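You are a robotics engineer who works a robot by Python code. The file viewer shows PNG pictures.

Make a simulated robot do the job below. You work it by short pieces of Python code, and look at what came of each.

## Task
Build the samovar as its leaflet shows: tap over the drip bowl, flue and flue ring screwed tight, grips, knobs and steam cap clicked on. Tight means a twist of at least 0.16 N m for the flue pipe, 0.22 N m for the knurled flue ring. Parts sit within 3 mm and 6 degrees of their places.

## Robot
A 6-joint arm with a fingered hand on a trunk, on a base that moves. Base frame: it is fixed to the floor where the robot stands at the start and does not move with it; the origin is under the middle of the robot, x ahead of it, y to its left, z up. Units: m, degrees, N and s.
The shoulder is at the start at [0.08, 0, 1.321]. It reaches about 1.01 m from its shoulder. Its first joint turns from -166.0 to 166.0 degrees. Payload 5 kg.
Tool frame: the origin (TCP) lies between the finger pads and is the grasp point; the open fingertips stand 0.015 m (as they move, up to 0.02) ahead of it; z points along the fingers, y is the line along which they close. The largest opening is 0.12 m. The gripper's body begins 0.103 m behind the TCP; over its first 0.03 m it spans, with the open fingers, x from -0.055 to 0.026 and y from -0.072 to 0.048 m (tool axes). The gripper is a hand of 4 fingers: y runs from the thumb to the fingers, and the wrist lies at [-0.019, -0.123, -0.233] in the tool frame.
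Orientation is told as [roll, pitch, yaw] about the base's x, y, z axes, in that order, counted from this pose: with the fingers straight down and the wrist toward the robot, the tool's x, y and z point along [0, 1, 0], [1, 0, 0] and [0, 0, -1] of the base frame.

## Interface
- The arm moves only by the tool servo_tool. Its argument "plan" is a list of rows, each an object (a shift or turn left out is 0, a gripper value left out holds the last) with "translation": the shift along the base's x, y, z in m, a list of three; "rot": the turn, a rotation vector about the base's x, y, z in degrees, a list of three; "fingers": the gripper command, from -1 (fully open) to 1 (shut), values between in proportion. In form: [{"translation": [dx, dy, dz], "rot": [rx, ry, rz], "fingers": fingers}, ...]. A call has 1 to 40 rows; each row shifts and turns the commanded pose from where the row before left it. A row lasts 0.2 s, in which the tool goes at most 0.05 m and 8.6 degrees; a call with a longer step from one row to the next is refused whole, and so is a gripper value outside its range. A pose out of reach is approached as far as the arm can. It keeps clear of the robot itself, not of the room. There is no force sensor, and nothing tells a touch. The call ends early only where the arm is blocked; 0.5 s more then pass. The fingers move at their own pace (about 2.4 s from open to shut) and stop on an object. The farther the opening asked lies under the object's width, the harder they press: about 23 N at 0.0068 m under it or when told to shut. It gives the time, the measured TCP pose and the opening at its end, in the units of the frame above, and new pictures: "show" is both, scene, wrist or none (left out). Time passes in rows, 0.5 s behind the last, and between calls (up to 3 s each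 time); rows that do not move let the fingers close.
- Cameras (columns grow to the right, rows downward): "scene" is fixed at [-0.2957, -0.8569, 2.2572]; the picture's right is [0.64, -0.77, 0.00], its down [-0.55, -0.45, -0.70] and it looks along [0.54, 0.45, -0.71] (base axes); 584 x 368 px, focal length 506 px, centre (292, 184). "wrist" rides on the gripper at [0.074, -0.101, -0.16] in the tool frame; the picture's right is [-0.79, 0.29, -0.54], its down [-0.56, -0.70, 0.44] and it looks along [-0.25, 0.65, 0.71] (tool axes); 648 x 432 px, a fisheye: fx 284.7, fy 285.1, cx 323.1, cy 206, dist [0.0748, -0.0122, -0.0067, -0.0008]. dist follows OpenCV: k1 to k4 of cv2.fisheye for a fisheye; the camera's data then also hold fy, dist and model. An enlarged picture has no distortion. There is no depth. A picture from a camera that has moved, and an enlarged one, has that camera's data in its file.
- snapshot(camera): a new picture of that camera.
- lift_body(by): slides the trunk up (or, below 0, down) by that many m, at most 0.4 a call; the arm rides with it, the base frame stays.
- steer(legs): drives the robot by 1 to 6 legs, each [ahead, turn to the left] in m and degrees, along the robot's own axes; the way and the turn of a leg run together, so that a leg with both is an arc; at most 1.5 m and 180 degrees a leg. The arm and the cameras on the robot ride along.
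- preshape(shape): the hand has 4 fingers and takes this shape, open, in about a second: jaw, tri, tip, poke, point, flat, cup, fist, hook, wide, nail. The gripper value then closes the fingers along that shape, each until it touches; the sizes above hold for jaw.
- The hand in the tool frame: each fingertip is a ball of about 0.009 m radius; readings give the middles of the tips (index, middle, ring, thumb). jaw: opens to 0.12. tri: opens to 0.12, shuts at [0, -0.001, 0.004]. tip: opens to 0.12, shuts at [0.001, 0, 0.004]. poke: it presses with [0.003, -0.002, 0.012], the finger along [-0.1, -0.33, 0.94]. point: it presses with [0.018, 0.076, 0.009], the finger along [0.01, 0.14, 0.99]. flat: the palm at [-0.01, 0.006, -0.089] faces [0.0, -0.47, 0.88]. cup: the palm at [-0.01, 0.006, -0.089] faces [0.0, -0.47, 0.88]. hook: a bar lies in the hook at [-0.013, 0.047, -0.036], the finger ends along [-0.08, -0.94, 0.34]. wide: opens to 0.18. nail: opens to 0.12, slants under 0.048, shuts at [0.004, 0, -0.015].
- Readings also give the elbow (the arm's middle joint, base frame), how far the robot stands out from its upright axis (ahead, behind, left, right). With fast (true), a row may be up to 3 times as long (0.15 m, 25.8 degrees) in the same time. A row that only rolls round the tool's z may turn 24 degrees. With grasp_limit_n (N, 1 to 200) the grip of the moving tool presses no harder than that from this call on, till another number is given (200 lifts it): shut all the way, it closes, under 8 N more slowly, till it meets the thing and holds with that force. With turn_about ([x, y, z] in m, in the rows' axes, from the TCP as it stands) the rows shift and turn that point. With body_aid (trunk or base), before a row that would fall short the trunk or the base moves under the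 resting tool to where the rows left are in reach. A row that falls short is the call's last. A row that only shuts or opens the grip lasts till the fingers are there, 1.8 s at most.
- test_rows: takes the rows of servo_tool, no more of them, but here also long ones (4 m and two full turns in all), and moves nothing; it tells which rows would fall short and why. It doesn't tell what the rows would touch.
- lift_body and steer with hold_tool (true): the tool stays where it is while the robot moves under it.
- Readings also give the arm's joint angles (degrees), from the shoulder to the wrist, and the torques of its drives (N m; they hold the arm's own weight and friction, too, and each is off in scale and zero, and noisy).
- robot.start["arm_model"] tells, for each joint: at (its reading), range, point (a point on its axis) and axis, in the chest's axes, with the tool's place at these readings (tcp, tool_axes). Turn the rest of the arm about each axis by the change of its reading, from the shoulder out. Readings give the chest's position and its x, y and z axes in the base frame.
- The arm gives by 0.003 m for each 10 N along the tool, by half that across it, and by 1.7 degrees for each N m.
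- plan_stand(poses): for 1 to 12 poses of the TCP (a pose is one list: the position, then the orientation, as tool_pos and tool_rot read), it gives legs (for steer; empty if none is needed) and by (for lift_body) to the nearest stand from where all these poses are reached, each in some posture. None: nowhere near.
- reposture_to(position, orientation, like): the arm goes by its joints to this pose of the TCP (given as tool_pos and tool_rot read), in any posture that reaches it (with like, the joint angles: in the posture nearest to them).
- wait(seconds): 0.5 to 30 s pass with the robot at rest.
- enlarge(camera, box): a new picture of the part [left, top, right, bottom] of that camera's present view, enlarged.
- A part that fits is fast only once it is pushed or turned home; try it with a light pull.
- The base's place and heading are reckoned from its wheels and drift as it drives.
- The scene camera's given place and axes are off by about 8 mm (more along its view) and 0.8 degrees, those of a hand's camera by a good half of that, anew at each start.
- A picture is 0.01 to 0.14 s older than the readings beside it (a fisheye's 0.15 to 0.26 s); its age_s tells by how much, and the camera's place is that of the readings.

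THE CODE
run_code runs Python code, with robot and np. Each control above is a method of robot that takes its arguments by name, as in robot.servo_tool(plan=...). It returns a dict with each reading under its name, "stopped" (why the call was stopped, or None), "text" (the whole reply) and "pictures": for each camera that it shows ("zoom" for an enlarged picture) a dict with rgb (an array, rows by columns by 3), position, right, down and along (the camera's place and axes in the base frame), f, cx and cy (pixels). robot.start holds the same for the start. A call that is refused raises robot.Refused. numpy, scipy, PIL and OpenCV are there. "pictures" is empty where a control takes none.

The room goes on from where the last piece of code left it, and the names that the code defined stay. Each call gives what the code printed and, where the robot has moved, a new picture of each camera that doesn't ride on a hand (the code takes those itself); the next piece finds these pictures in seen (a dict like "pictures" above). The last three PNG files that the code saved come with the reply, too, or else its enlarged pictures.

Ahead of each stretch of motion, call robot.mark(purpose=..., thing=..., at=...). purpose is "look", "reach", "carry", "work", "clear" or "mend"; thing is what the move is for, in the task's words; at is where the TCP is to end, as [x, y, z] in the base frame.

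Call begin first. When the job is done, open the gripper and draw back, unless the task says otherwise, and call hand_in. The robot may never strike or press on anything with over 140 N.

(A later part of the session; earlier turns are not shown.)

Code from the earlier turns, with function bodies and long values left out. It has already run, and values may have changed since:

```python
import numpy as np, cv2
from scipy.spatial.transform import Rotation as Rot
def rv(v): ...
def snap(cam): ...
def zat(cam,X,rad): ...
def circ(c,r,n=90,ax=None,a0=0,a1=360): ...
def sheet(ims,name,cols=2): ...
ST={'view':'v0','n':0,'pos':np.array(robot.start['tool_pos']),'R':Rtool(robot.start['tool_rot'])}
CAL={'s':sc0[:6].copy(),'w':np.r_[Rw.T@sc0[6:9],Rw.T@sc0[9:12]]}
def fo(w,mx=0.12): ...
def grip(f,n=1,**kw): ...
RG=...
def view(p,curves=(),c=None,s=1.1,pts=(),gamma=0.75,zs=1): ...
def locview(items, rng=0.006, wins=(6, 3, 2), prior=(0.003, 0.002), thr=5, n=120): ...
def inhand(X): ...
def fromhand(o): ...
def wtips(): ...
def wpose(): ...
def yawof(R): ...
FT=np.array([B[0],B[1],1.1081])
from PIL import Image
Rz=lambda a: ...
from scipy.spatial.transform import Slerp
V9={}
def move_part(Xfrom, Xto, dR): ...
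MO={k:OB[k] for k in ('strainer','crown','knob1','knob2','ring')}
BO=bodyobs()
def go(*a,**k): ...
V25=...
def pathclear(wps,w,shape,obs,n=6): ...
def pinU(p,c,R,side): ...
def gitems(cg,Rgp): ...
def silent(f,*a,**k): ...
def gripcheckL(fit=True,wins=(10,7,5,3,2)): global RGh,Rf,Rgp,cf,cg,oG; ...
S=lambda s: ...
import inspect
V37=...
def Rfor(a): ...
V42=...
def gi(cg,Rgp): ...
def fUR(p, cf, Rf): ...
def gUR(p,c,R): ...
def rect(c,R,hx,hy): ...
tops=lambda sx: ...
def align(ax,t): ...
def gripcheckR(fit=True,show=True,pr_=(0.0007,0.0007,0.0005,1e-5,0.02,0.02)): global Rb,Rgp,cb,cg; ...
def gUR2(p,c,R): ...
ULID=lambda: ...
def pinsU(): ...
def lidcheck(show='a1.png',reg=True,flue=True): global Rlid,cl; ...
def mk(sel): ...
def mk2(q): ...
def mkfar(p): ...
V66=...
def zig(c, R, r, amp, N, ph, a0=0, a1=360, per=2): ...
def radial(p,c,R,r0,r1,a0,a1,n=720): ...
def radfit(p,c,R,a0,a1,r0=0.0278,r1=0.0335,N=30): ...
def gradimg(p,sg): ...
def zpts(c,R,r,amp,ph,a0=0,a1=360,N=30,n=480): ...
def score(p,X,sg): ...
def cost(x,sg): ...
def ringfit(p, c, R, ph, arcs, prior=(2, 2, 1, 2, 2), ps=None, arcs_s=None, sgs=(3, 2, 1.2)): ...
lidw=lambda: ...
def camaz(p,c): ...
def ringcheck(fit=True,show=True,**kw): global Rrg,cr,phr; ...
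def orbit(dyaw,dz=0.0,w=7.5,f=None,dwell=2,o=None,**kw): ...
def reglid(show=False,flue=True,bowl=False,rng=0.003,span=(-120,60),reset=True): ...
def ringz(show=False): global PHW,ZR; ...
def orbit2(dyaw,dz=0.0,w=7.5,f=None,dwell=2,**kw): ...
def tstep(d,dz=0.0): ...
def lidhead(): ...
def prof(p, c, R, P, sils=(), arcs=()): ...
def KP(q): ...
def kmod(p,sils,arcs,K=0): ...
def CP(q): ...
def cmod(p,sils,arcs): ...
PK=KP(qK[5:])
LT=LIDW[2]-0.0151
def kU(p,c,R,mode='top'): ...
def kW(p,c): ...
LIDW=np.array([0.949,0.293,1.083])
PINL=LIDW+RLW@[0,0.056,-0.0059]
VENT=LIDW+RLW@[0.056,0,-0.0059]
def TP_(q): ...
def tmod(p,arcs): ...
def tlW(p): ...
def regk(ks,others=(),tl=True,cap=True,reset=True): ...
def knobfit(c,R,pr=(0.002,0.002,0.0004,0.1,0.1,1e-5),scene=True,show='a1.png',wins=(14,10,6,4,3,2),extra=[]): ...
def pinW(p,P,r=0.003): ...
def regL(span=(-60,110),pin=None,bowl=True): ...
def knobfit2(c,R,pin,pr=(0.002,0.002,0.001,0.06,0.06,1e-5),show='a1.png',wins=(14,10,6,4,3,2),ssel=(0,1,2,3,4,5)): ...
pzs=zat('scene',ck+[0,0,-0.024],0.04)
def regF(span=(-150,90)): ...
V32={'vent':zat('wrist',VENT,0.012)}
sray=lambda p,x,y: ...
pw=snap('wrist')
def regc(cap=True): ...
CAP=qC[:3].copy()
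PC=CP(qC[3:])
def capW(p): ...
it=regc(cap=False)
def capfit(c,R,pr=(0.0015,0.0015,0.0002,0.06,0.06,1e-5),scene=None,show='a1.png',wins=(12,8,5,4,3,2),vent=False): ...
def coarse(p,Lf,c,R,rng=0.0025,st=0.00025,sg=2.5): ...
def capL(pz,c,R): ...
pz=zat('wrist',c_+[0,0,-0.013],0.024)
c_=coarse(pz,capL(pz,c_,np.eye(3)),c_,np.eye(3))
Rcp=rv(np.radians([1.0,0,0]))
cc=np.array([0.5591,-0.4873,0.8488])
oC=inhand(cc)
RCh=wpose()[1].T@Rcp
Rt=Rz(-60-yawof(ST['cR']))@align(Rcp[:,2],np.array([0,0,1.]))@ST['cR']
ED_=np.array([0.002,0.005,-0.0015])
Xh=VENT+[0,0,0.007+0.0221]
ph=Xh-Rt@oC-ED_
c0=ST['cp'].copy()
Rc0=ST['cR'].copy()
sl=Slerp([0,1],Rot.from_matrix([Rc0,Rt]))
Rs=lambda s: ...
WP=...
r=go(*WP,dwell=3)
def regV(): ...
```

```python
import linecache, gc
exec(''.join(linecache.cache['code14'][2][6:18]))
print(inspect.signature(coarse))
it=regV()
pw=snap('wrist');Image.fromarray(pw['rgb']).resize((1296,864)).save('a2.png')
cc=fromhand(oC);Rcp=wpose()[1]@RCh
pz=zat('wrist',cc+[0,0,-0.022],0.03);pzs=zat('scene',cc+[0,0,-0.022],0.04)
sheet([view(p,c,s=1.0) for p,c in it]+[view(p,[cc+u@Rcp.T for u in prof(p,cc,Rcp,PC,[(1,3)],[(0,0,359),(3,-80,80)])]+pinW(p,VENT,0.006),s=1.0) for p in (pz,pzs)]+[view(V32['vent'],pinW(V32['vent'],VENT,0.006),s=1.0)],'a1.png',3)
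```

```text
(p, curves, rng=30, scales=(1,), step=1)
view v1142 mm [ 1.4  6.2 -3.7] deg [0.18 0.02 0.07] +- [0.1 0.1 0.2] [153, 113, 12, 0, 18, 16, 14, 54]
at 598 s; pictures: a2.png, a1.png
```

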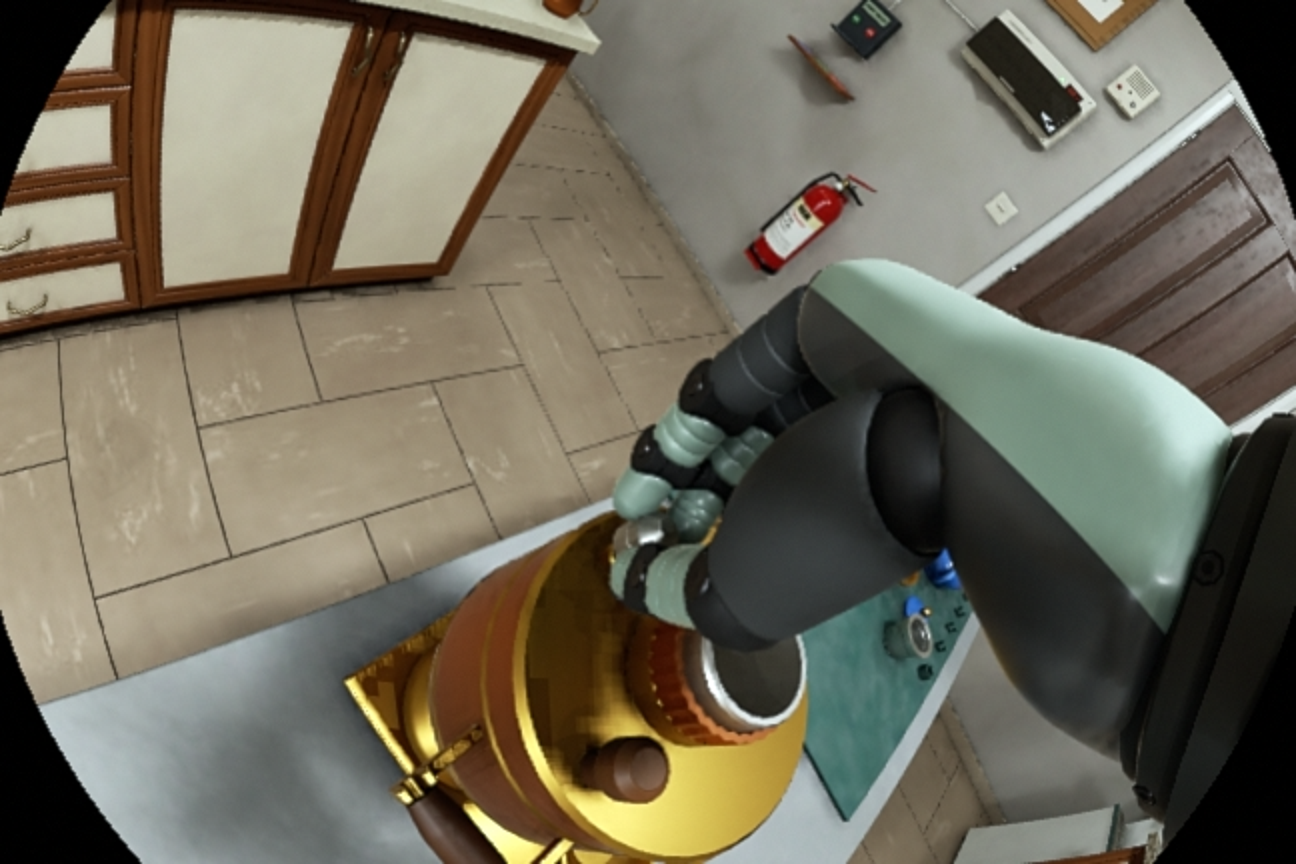

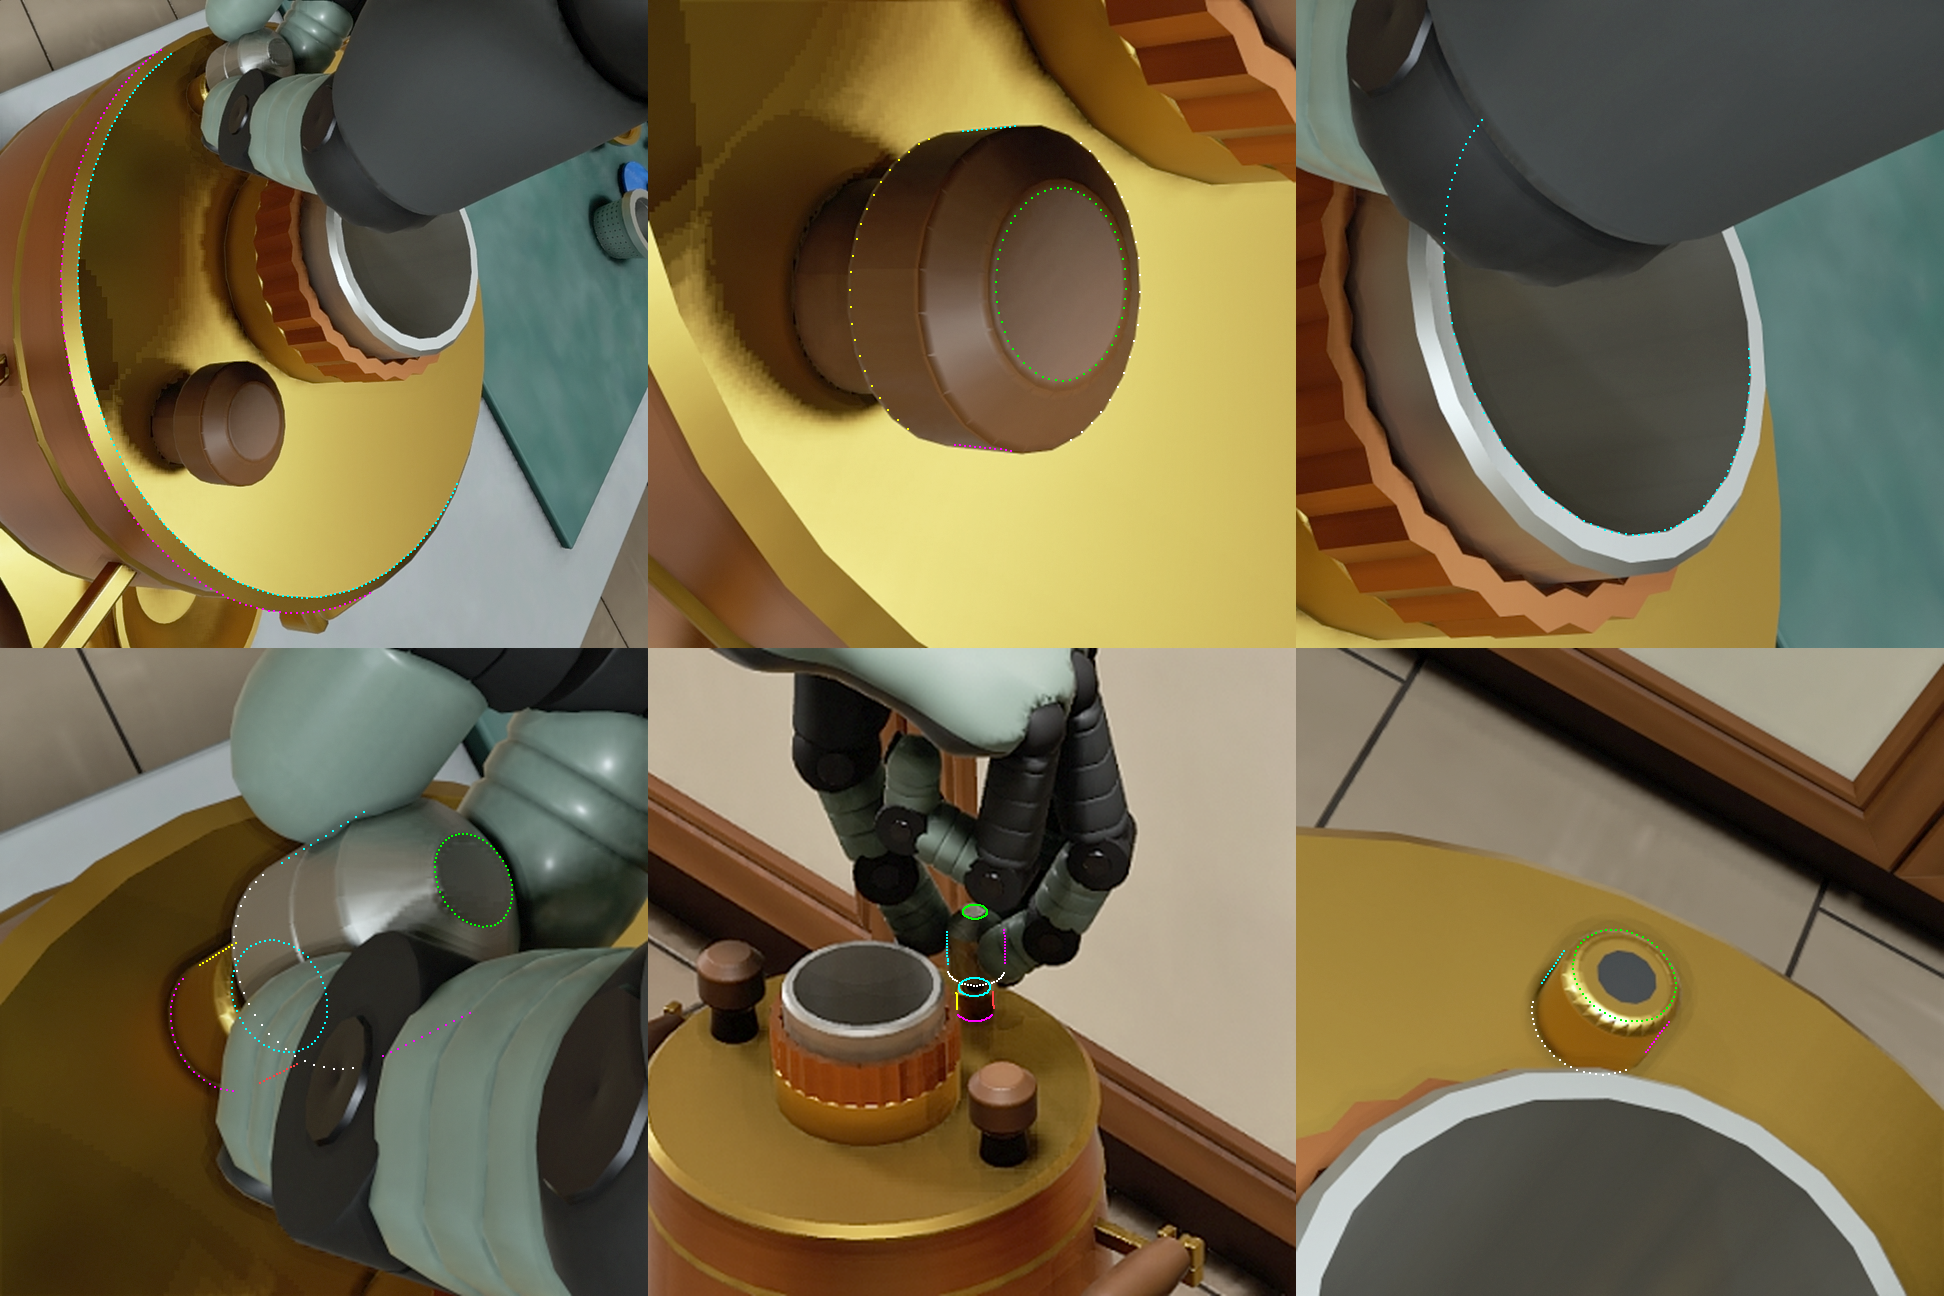

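```python
cc,Rcp=capfit(cc,Rcp,wins=(4,3,2),pr=(0.0006,0.0006,0.0005,0.015,0.015,1e-5),scene=(0,2,4),vent=True,show='a3.png')
oC=inhand(cc);RCh=wpose()[1].T@Rcp;b=cc-Rcp[:,2]*0.0221
p1,R1=move_part(b,VENT+[0,0,0.002],align(Rcp[:,2],np.array([0,0,1.])));print((p1-ST['cp'])*1e3)
if np.linalg.norm((p1-ST['cp'])[:2])<0.004:
    r=go((p1,R1,None,0.003),(p1+[0,0,-0.005],R1,None,0.0015),w=1.0,dwell=2)
    it=silent(regV)
    cc,Rcp=capfit(fromhand(oC),wpose()[1]@RCh,wins=(5,4,3,2),pr=(0.0006,0.0006,0.0005,0.02,0.02,1e-5),scene=(0,2,4),vent=True)
```

```text
top [1.0056 0.2947 1.1066] base-vent mm [ 0.9 -0.3  7.4] gap to lid 16.6 tilt [-0.77  0.2 ] in hand [-0.0014  0.0003 -0.0062]
[-0.7299  0.245  -5.4304]
[v1143] t=599.6 pos [1.0044, 0.2915, 1.0939] rot [-1.4, -3.0, -60.2] open 0.0075 | dev mm [0.9 0.2 2.5] deg [-0.4 -0.1 -0.3] | q [-1.9, 62.8, 0.0, 34.0, -40.1, -94.2, 82.4] tq [-0.28, 27.79, -1.34, 10.07, -0.99, -0.13, -0.09]  
top [1.0039 0.2954 1.097 ] base-vent mm [-0.5  0.1 -2.2] gap to lid 7.0 tilt [-1.54  0.77] in hand [-0.0015 -0.     -0.0065]
at 600 s; pictures: scene, a3.png, a1.png
```

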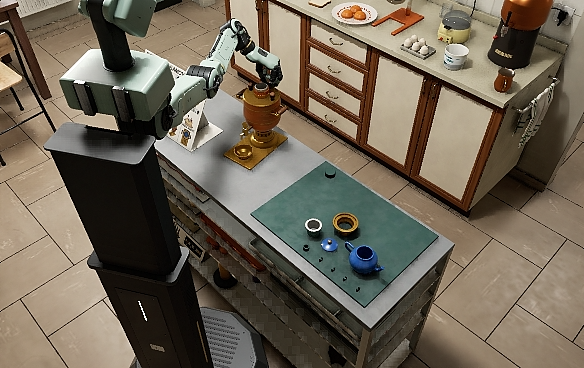

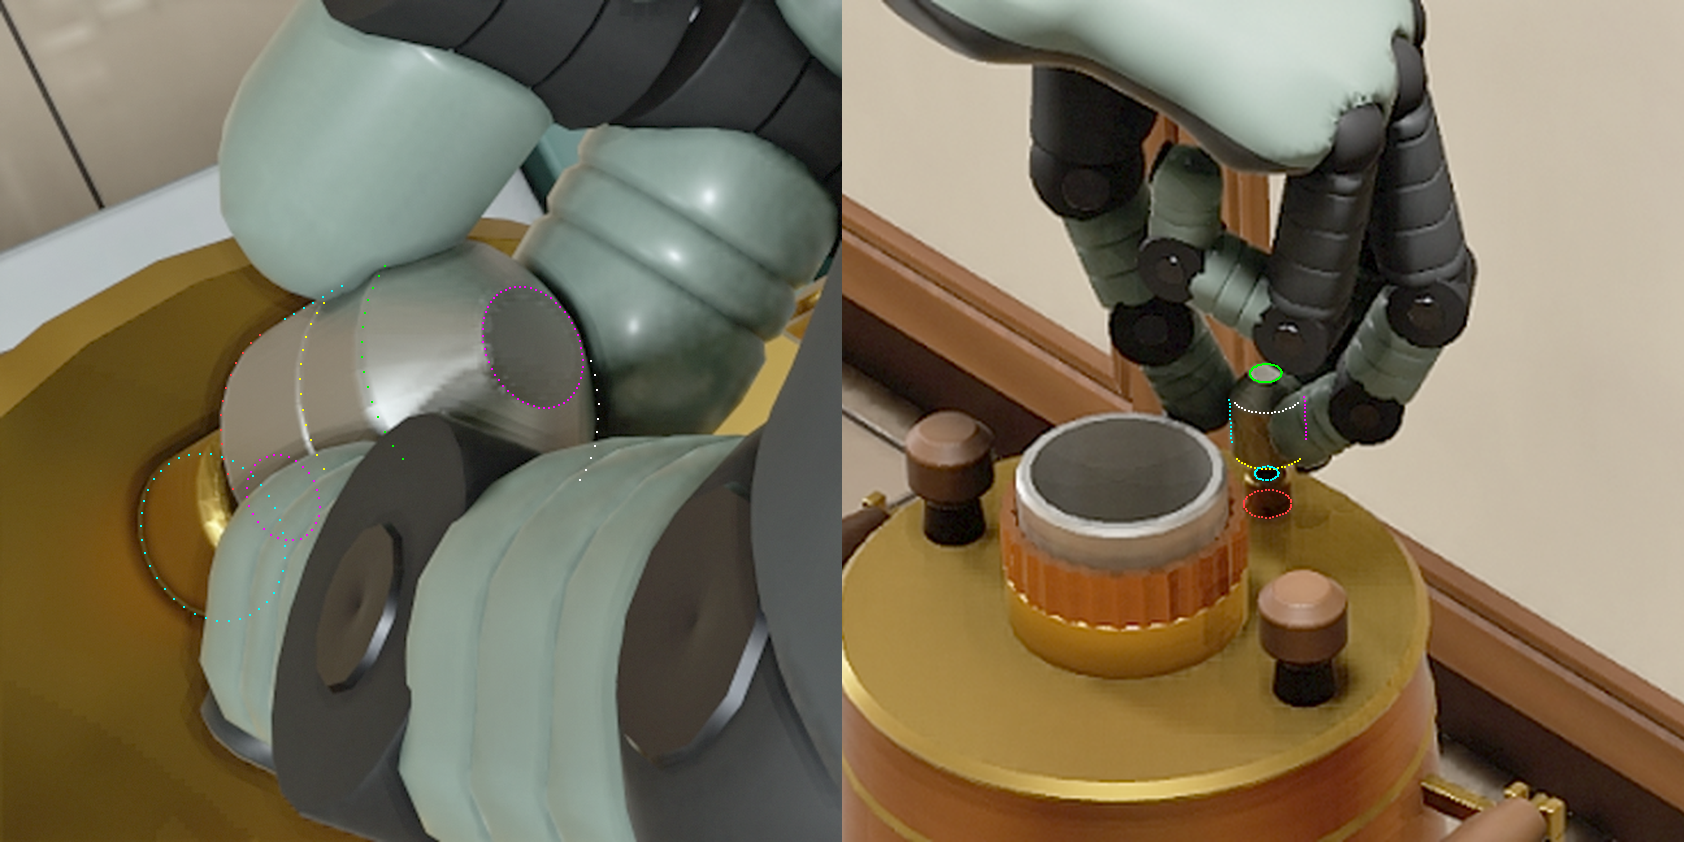

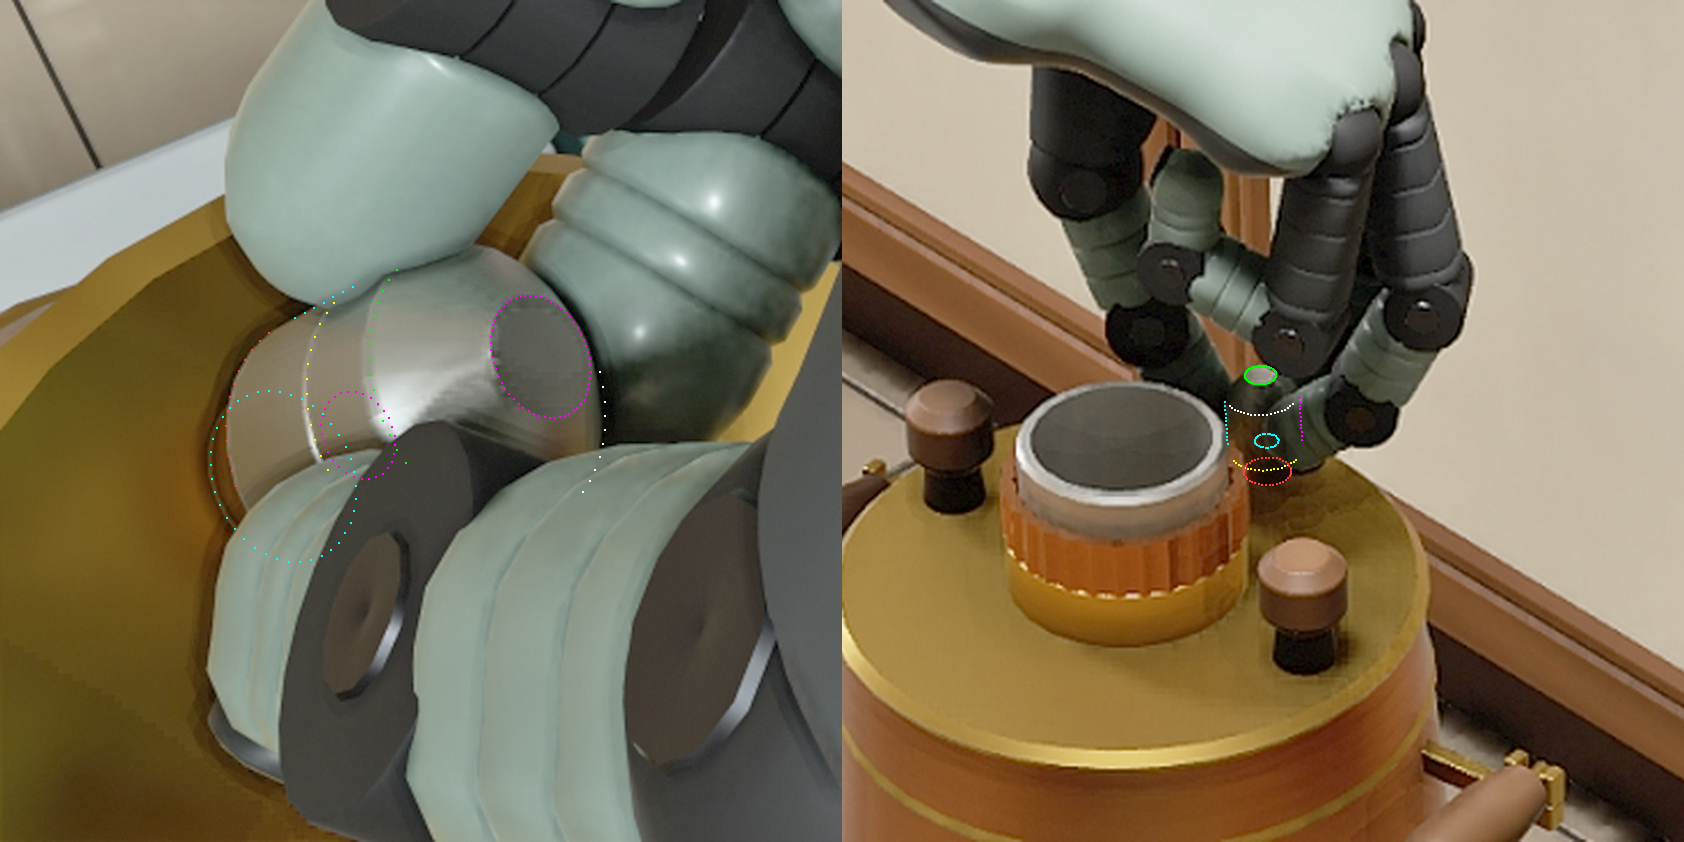

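```python
robot.mark(purpose='work',thing='steam cap',at=[float(x) for x in np.r_[VENT[:2],LT+0.0165]])
r=go((ST['cp']+[0.0007,-0.0002,-0.002],ST['cR'],None,0.0015),(ST['cp']+[0.0008,-0.0002,-0.0095],ST['cR'],None,0.0015),dwell=2)
it=silent(regV)
cc,Rcp=capfit(fromhand(oC)+[0,0,0.0003],np.eye(3),wins=(8,5,4,3,2),pr=(0.0008,0.0008,0.001,0.02,0.02,1e-5),scene=(2,4),vent=True);print(wpose()[0],wpose()[0]-ST['cp'])
```

```text
[v1144] t=601.9 pos [1.0062, 0.2904, 1.0876] rot [-1.3, -3.0, -60.3] open 0.008 | dev mm [ 1.9 -0.7  5.7] deg [-0.3 -0.2 -0.4] | q [-1.8, 63.4, 0.0, 31.5, -40.0, -92.7, 83.6] tq [-0.53, 25.2, -0.78, 8.96, -0.62, 0.31, 0.0]  
top [1.005  0.2951 1.0909] base-vent mm [ 0.2 -0.2 -8.3] gap to lid 0.9 tilt [-0.28  0.82] in hand [-0.0015 -0.     -0.0071]
[1.0064 0.2954 1.0838] [0.0021 0.0043 0.0019]
at 602 s; pictures: scene, a1.png
```

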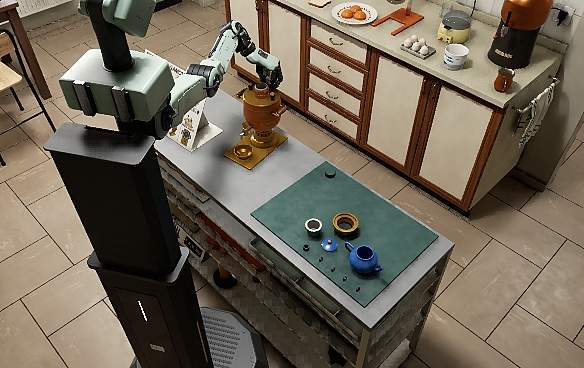

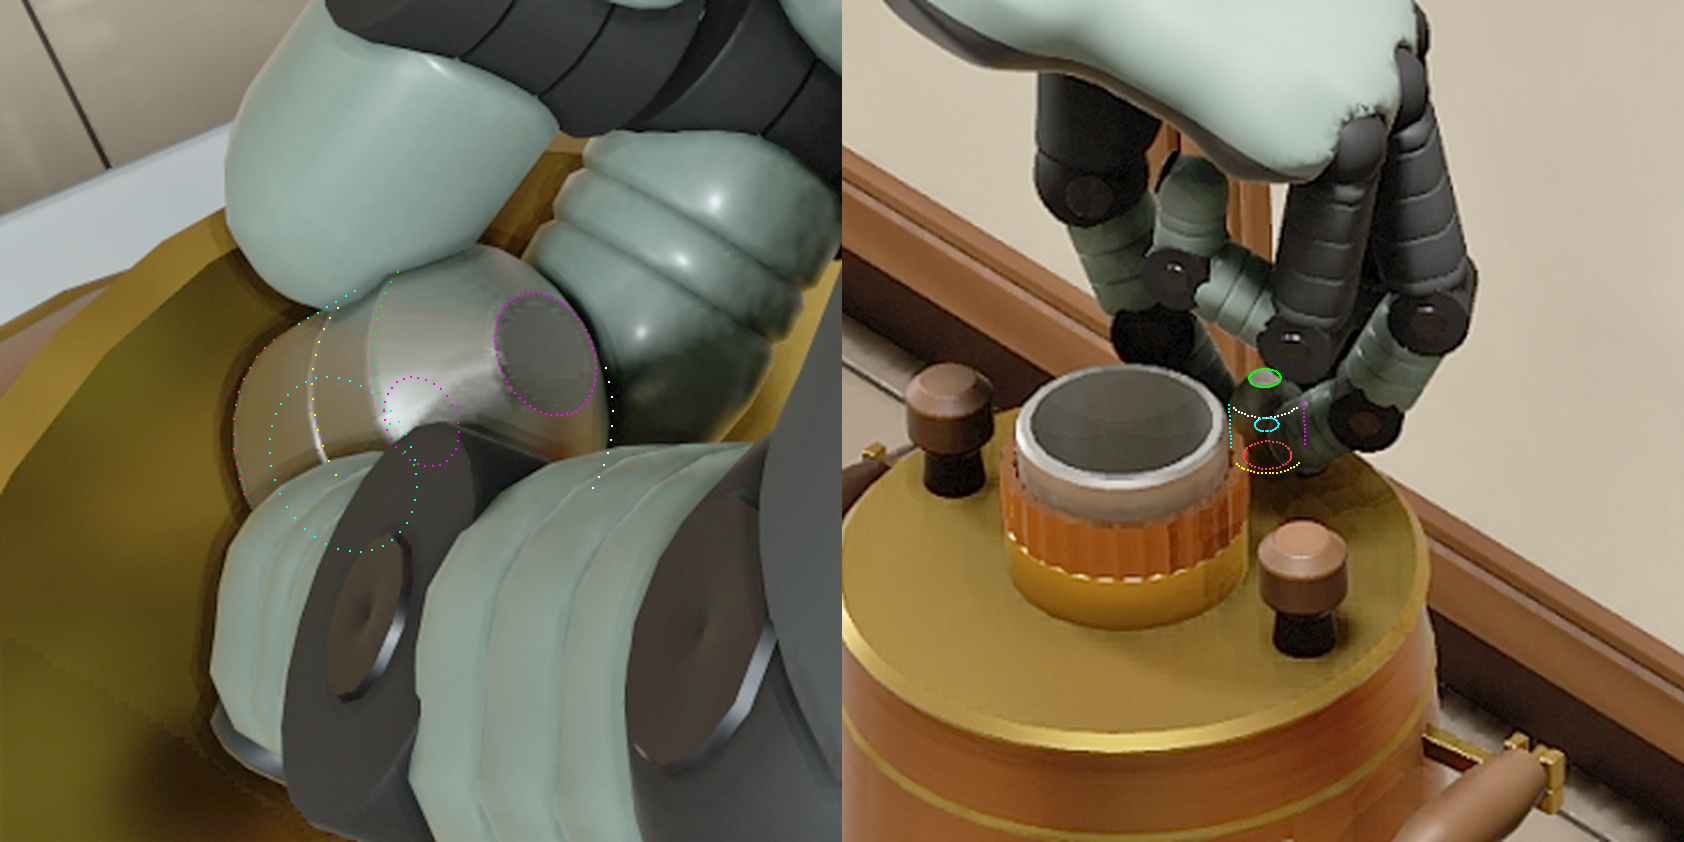

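```python
r=go((ST['cp']+[0,0,-0.0013],ST['cR'],None,0.001),dwell=2)
it=silent(regV);cc,Rcp=capfit(cc,np.eye(3),wins=(6,4,3,2),pr=(0.0005,0.0005,0.001,0.02,0.02,1e-5),scene=(2,4),vent=True,show=None);print(wpose()[0],wpose()[0]-ST['cp'])
r=go((ST['cp']+[0,0,0.0080],ST['cR'],None,0.0015),dwell=2)
it=silent(regV);cc,Rcp=capfit(cc+[0,0,0.0005],np.eye(3),wins=(12,8,6,4,3,2),pr=(0.0005,0.0005,0.003,0.02,0.02,1e-5),scene=(2,4),vent=True);print(wpose()[0],wpose()[0]-ST['cp'])
```

```text
[v1145] t=603.2 pos [1.0049, 0.2907, 1.0885] rot [-1.3, -3.0, -60.1] open 0.0093 | dev mm [ 0.6 -0.4  7.9] deg [-0.3 -0.2 -0.2] | q [-1.8, 63.4, 0.0, 31.2, -40.0, -92.5, 83.7] tq [-1.08, 25.07, -1.23, 8.61, -0.42, 0.2, -0.13]  
top [1.0052 0.295  1.0909] base-vent mm [ 0.3 -0.1 -8.3] gap to lid 0.9 tilt [-0.17  0.2 ] in hand [-0.0014  0.0001 -0.0077]
[1.0064 0.2953 1.0832] [0.0021 0.0042 0.0025]
[v1146] t=605.3 pos [1.0048, 0.291, 1.0909] rot [-1.5, -2.9, -60.3] open 0.0093 | dev mm [ 0.5 -0.1  2.3] deg [-0.3  0.  -0.4] | q [-1.8, 63.1, 0.0, 32.7, -40.0, -93.5, 83.0] tq [-0.46, 29.72, -0.78, 11.08, -1.37, 0.4, -0.04]  
top [1.0051 0.2952 1.093 ] base-vent mm [-0.  -0.5 -6.2] gap to lid 3.0 tilt [0.44 1.96] in hand [-0.001   0.0001 -0.0065]
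[1.006  0.2955 1.0865] [ 0.0017  0.0044 -0.0021]
at 605 s; pictures: scene, a1.png
```

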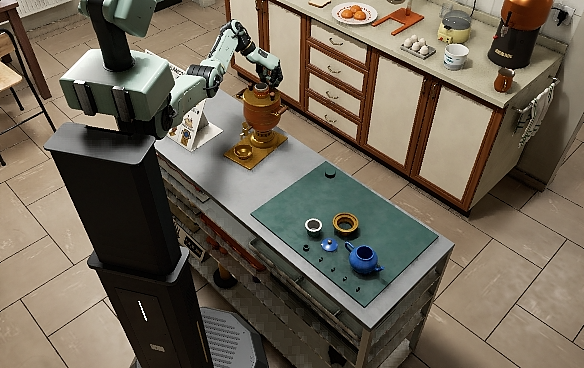

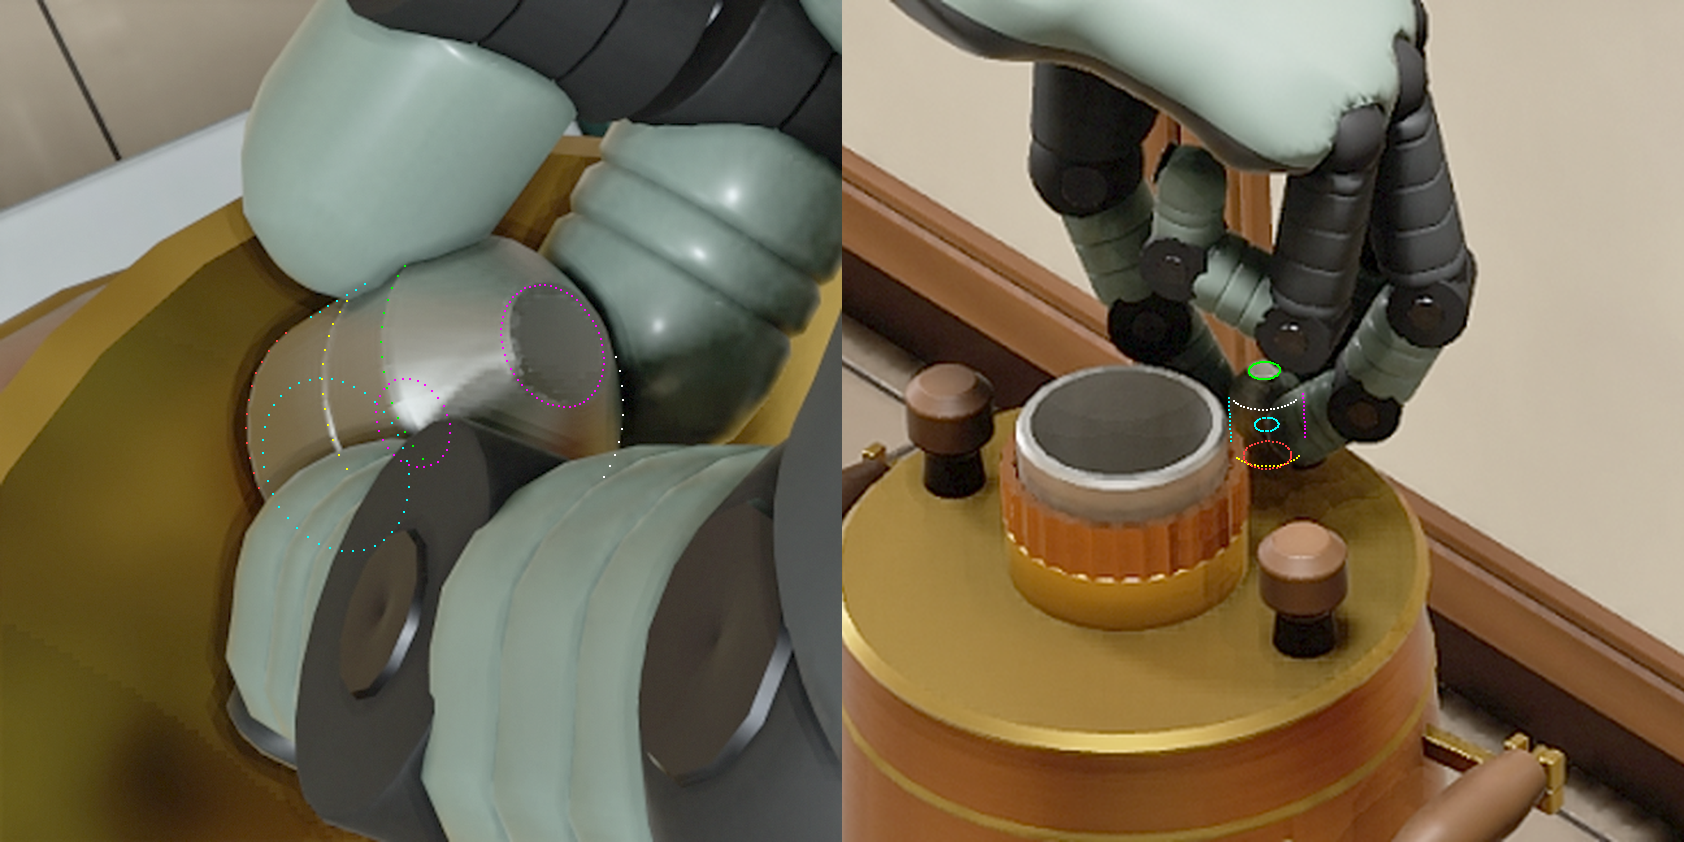

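```python
robot.mark(purpose='work',thing='steam cap',at=[float(x) for x in np.r_[VENT[:2],LT+0.0165]])
cU=ST['cp'].copy()
r=go((cU+[0,0,0.0085],ST['cR'],None,0.004),dwell=1)
it=silent(regV);cc,Rcp=capfit(fromhand(oC),wpose()[1]@RCh,wins=(8,6,4,3,2),pr=(0.0008,0.0008,0.0008,0.02,0.02,1e-5),scene=(0,2,4),vent=True,show='a3.png')
b=cc-Rcp[:,2]*0.0221;oC=inhand(cc);RCh=wpose()[1].T@Rcp
d=VENT-b;print(d*1e3)
r=go((ST['cp']+[d[0],d[1],-0.004],ST['cR'],None,0.002),(np.r_[ST['cp'][:2]+d[:2],cU[2]-0.0045],ST['cR'],None,0.002),dwell=2)
it=silent(regV);cc,Rcp=capfit(fromhand(oC),np.eye(3),wins=(8,6,4,3,2),pr=(0.0008,0.0008,0.001,0.02,0.02,1e-5),scene=(2,4),vent=True);print(wpose()[0],wpose()[0]-ST['cp'],wtips()[[0,1,3],2]-LT)
```

```text
[v1147] t=606.8 pos [1.0044, 0.2923, 1.0989] rot [-1.5, -2.9, -60.2] open 0.0093 | dev mm [0.1 1.2 1.8] deg [-0.3  0.  -0.3] | q [-1.8, 63.0, 0.0, 34.4, -40.1, -94.7, 81.9] tq [-0.13, 29.82, -1.13, 10.91, -1.31, 0.37, 0.06]  
top [1.0055 0.2949 1.102 ] base-vent mm [0.5 0.  2.8] gap to lid 12.0 tilt [-0.02 -0.13] in hand [-0.0014  0.0005 -0.0067]
[-0.4918 -0.0084 -2.7654]
[v1148] t=609.1 pos [1.0053, 0.2916, 1.0882] rot [-1.4, -2.9, -60.2] open 0.0093 | dev mm [1.5 0.5 4.1] deg [-0.3 -0.1 -0.3] | q [-1.9, 63.2, 0.0, 31.8, -40.0, -92.9, 83.4] tq [-1.02, 28.67, -0.8, 10.56, -0.94, 0.08, 0.05]  
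top [1.0051 0.2951 1.0909] base-vent mm [ 0.2  0.2 -8.3] gap to lid 0.9 tilt [-0.3   0.03] in hand [-0.0014  0.0004 -0.007 ]
[1.0062 0.2957 1.0839] [ 0.0023  0.0047 -0.0003] [0.0115 0.0128 0.0126]
at 609 s; pictures: scene, a3.png, a1.png
```

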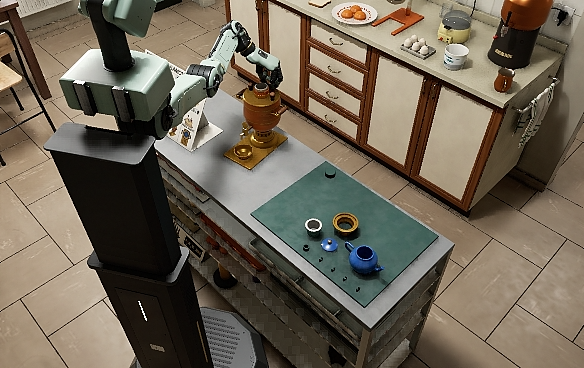

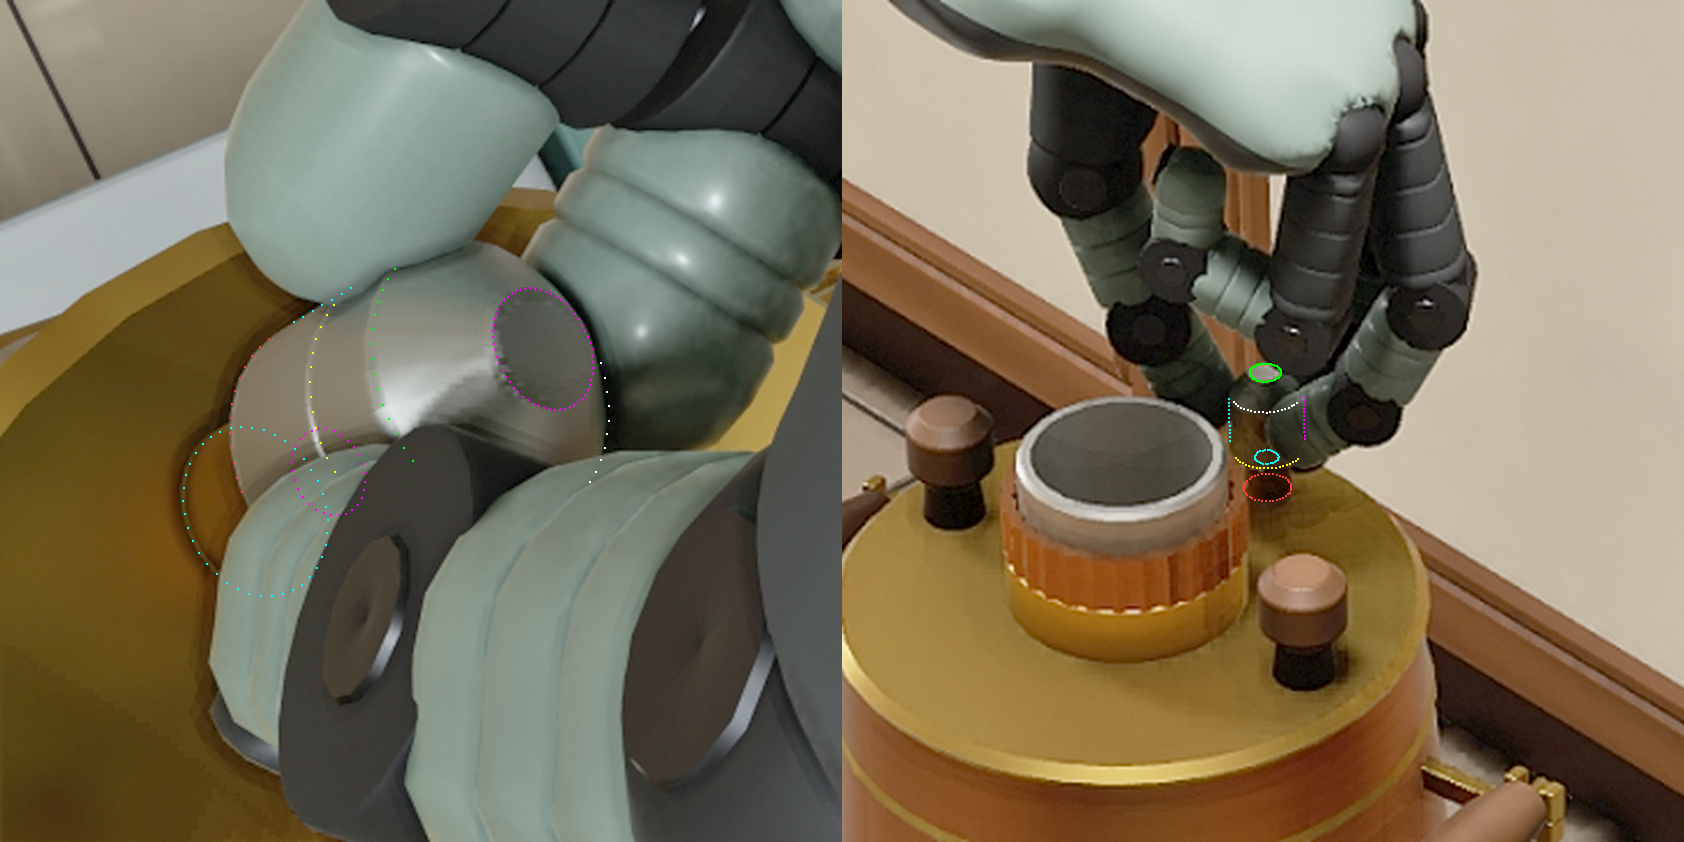

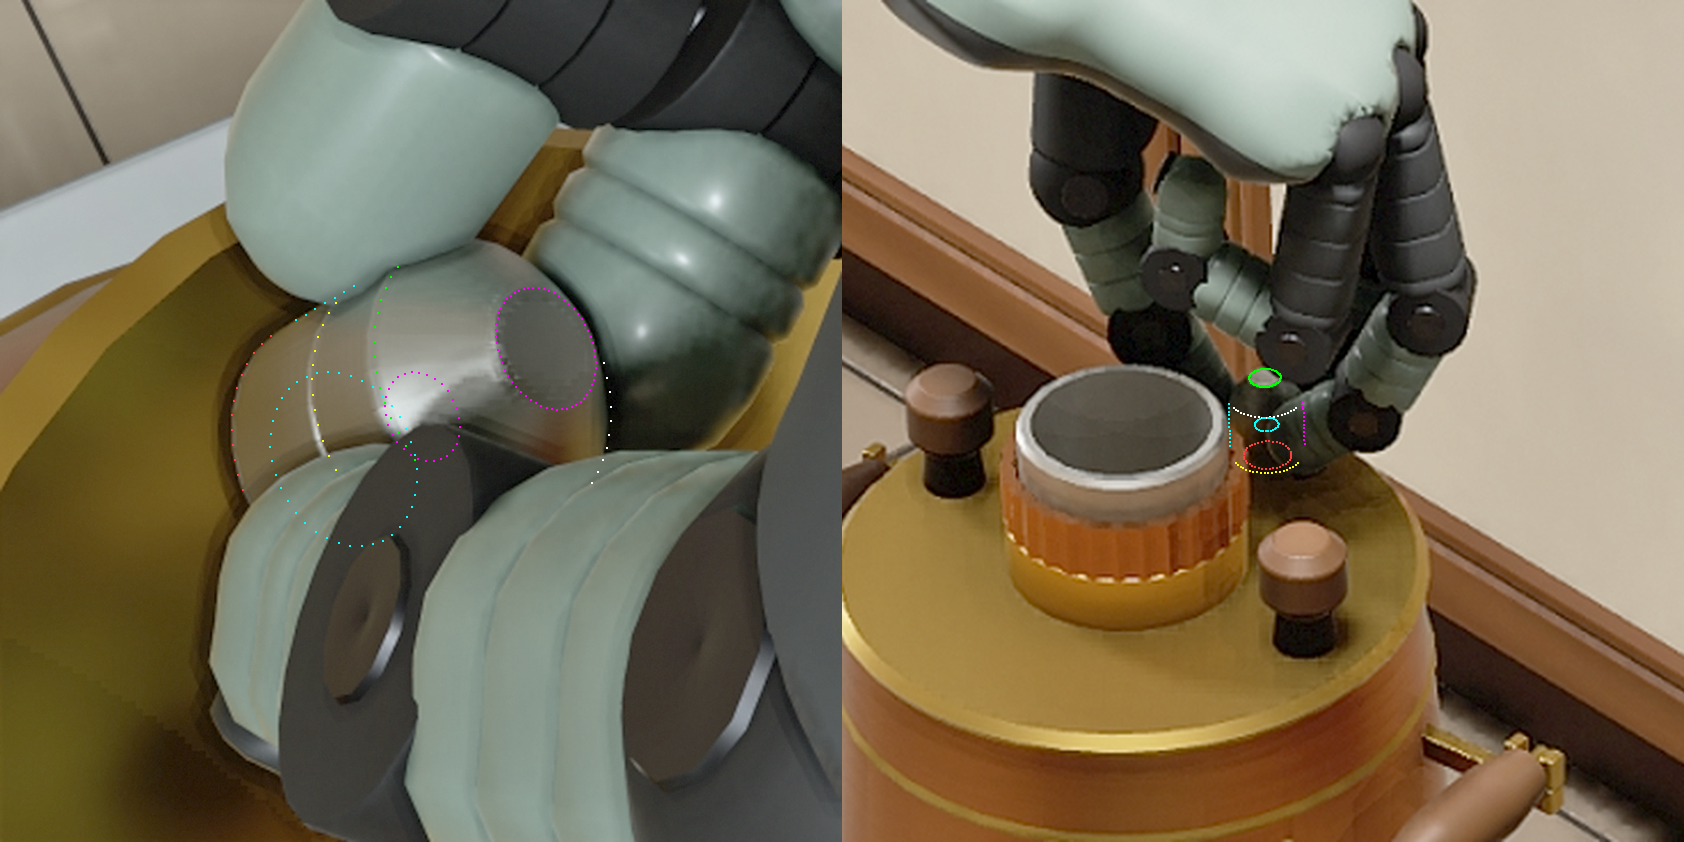

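```python
def capz(tag):
    global cc
    silent(regV);c_,R_=silent(capfit,cc,np.eye(3),wins=(8,6,4,3,2),pr=(0.0004,0.0004,0.002,0.01,0.01,1e-5),scene=(2,),vent=True,show='a1.png')
    print('   ',tag,'cap top',c_.round(4),'in hand',inhand(c_),'ED',((wpose()[0]-ST['cp'])*1e3).round(1),'tips over lid',((wtips()[[0,1,3],2]-LT)*1e3).round(1));return c_
r=grip(1,grasp_limit_n=14)
zc0=ST['cp'][2]
r=go((ST['cp']+[0,0,-0.0058],ST['cR'],None,0.0015),dwell=3);c_=capz('pressed')
r=go((np.r_[ST['cp'][:2],zc0+0.0026],ST['cR'],None,0.002),dwell=2);c_=capz('pull 1')
```

```text
[v1149] t=609.7 pos [1.0052, 0.2915, 1.0882] rot [-1.4, -2.9, -60.3] open 0.0092 | dev mm [1.4 0.4 4.1] deg [-0.3 -0.1 -0.4] | q [-1.9, 63.2, 0.0, 31.8, -40.0, -93.0, 83.4] tq [-0.44, 27.93, -1.21, 10.09, -0.94, 0.41, -0.07]  
[v1150] t=611.6 pos [1.0041, 0.2902, 1.0867] rot [-1.1, -3.1, -60.3] open 0.0086 | dev mm [ 0.3 -0.9  8.4] deg [-0.3 -0.4 -0.4] | q [-1.9, 63.2, 0.0, 31.4, -40.0, -92.5, 83.8] tq [-0.46, 23.25, -1.38, 7.06, -0.1, 0.14, -0.03]  
    pressed cap top [1.0052 0.2949 1.0898] in hand [-0.001   0.0005 -0.0077] ED [2.1 4.4 3.7] tips over lid [ 9.7 11.2 10.5]
[v1151] t=613.6 pos [1.0045, 0.2905, 1.0876] rot [-1.5, -2.9, -60.2] open 0.0076 | dev mm [ 0.7 -0.6  0.9] deg [-0.3  0.  -0.3] | q [-1.8, 63.0, 0.0, 32.3, -40.0, -93.2, 83.2] tq [-0.31, 33.56, -0.44, 12.27, -1.78, 0.74, 0.1]  
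    pull 1 cap top [1.0052 0.295  1.0899] in hand [-0.001   0.0003 -0.0069] ED [ 2.1  4.3 -3.7] tips over lid [11.  12.2 11.5]
at 614 s; pictures: scene, a1.png
```

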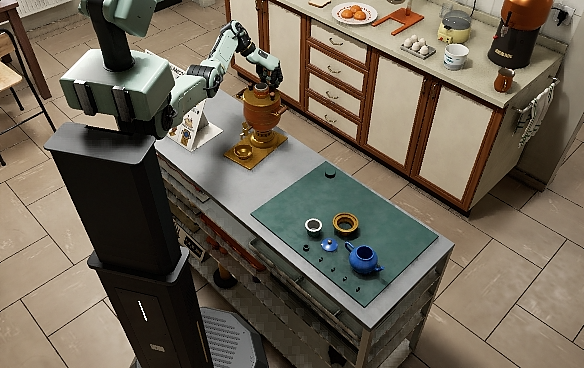

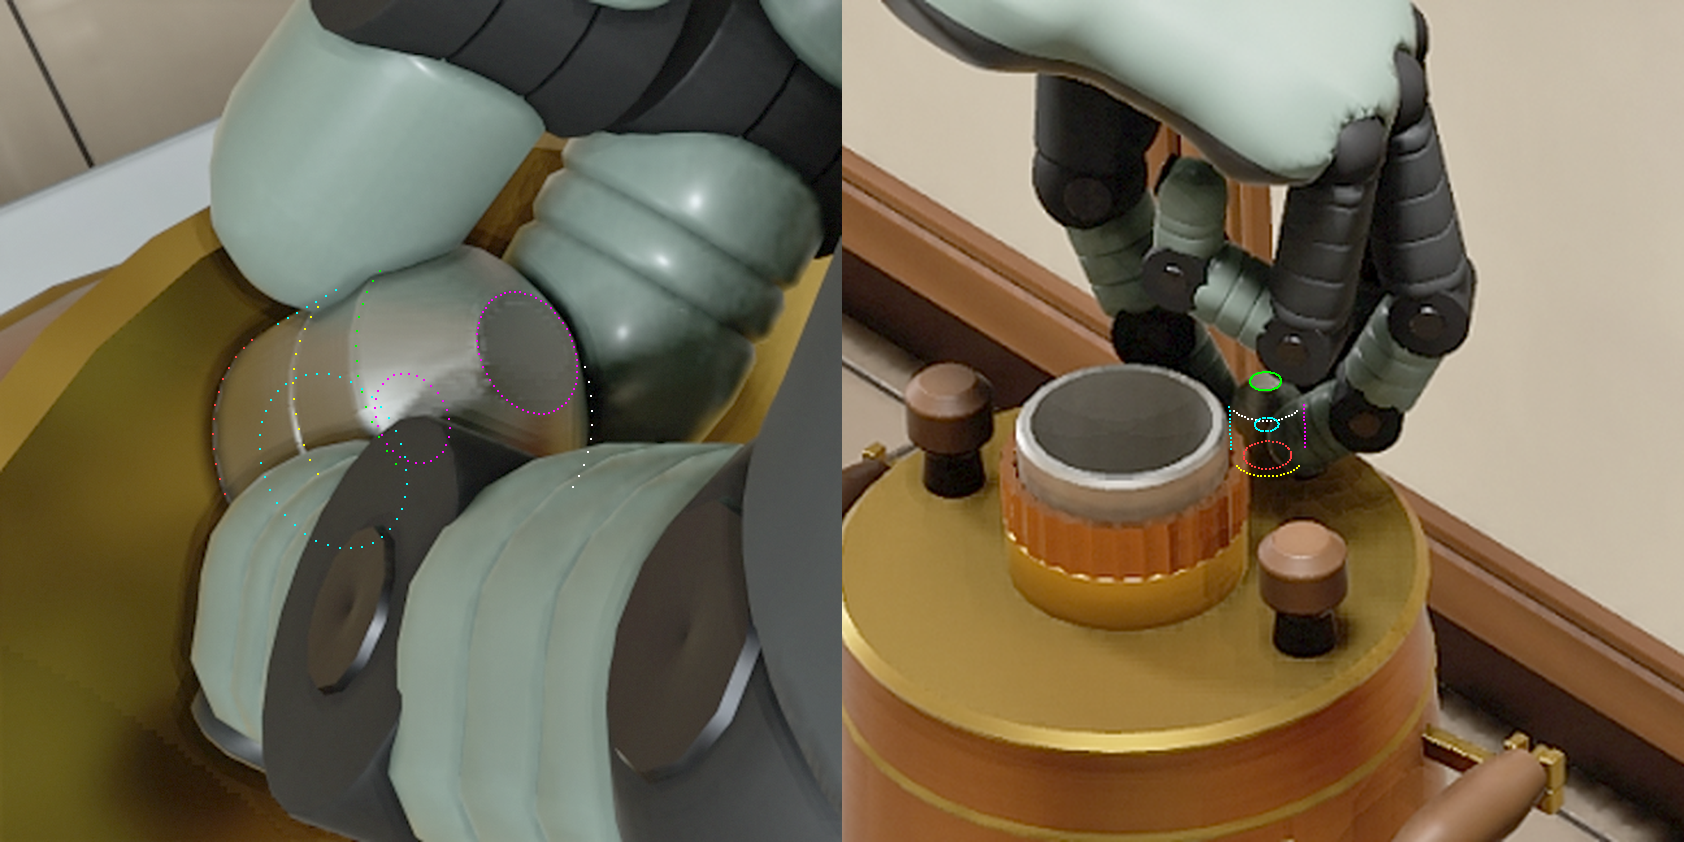

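```python
robot.mark(purpose='clear',thing='steam cap',at=[float(x) for x in wpose()[0]+[0,0,0.045]])
r=go((ST['cp']+[0,0,-0.0016],ST['cR'],None,0.003),dwell=0)
r=grip(fo(0.029));c_=capz('released')
BO['cap']=(VENT[0],VENT[1],0.0095,LT,1.09)
CR=RG['crown'][:3].copy()
ims=[]
for p in (V9['crown'],V25['crown'],V37['crown'],V66['crown'],V42['crown']):
    PCR=[(0,0.046),(-0.007,0.046),(-0.028,0.030),(-0.0405,0.030)]
    ims.append(view(p,[CR+u for u in prof(p,CR,np.eye(3),PCR,[(0,1),(1,2),(2,3)],[(0,0,359),(1,-80,80),(3,-60,60)])],s=1.0,gamma=0.6))
sheet(ims,'a2.png',3)
```

```text
[v1152] t=614.3 pos [1.0045, 0.2905, 1.0876] rot [-1.3, -2.9, -60.3] open 0.0076 | dev mm [ 0.7 -0.6  2.5] deg [-0.2 -0.2 -0.4] | q [-1.8, 63.1, 0.0, 32.1, -40.0, -93.1, 83.3] tq [0.51, 33.87, -0.56, 13.25, -1.83, 0.89, 0.24]  
[v1153] t=615.8 pos [1.0052, 0.2904, 1.0886] rot [-1.3, -2.9, -60.2] open 0.0289 | dev mm [ 1.4 -0.7  3.5] deg [-0.2 -0.2 -0.3] | q [-1.8, 63.2, 0.0, 32.1, -40.0, -93.1, 83.3] tq [-0.46, 29.15, -1.18, 10.75, -1.27, 0.36, 0.06]  
    released cap top [1.0053 0.2948 1.0901] in hand [-0.0016  0.0004 -0.0054] ED [ 2.7  4.6 -0.5] tips over lid [13.3 13.4 11.6]
at 616 s; pictures: scene, a1.png, a2.png
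```

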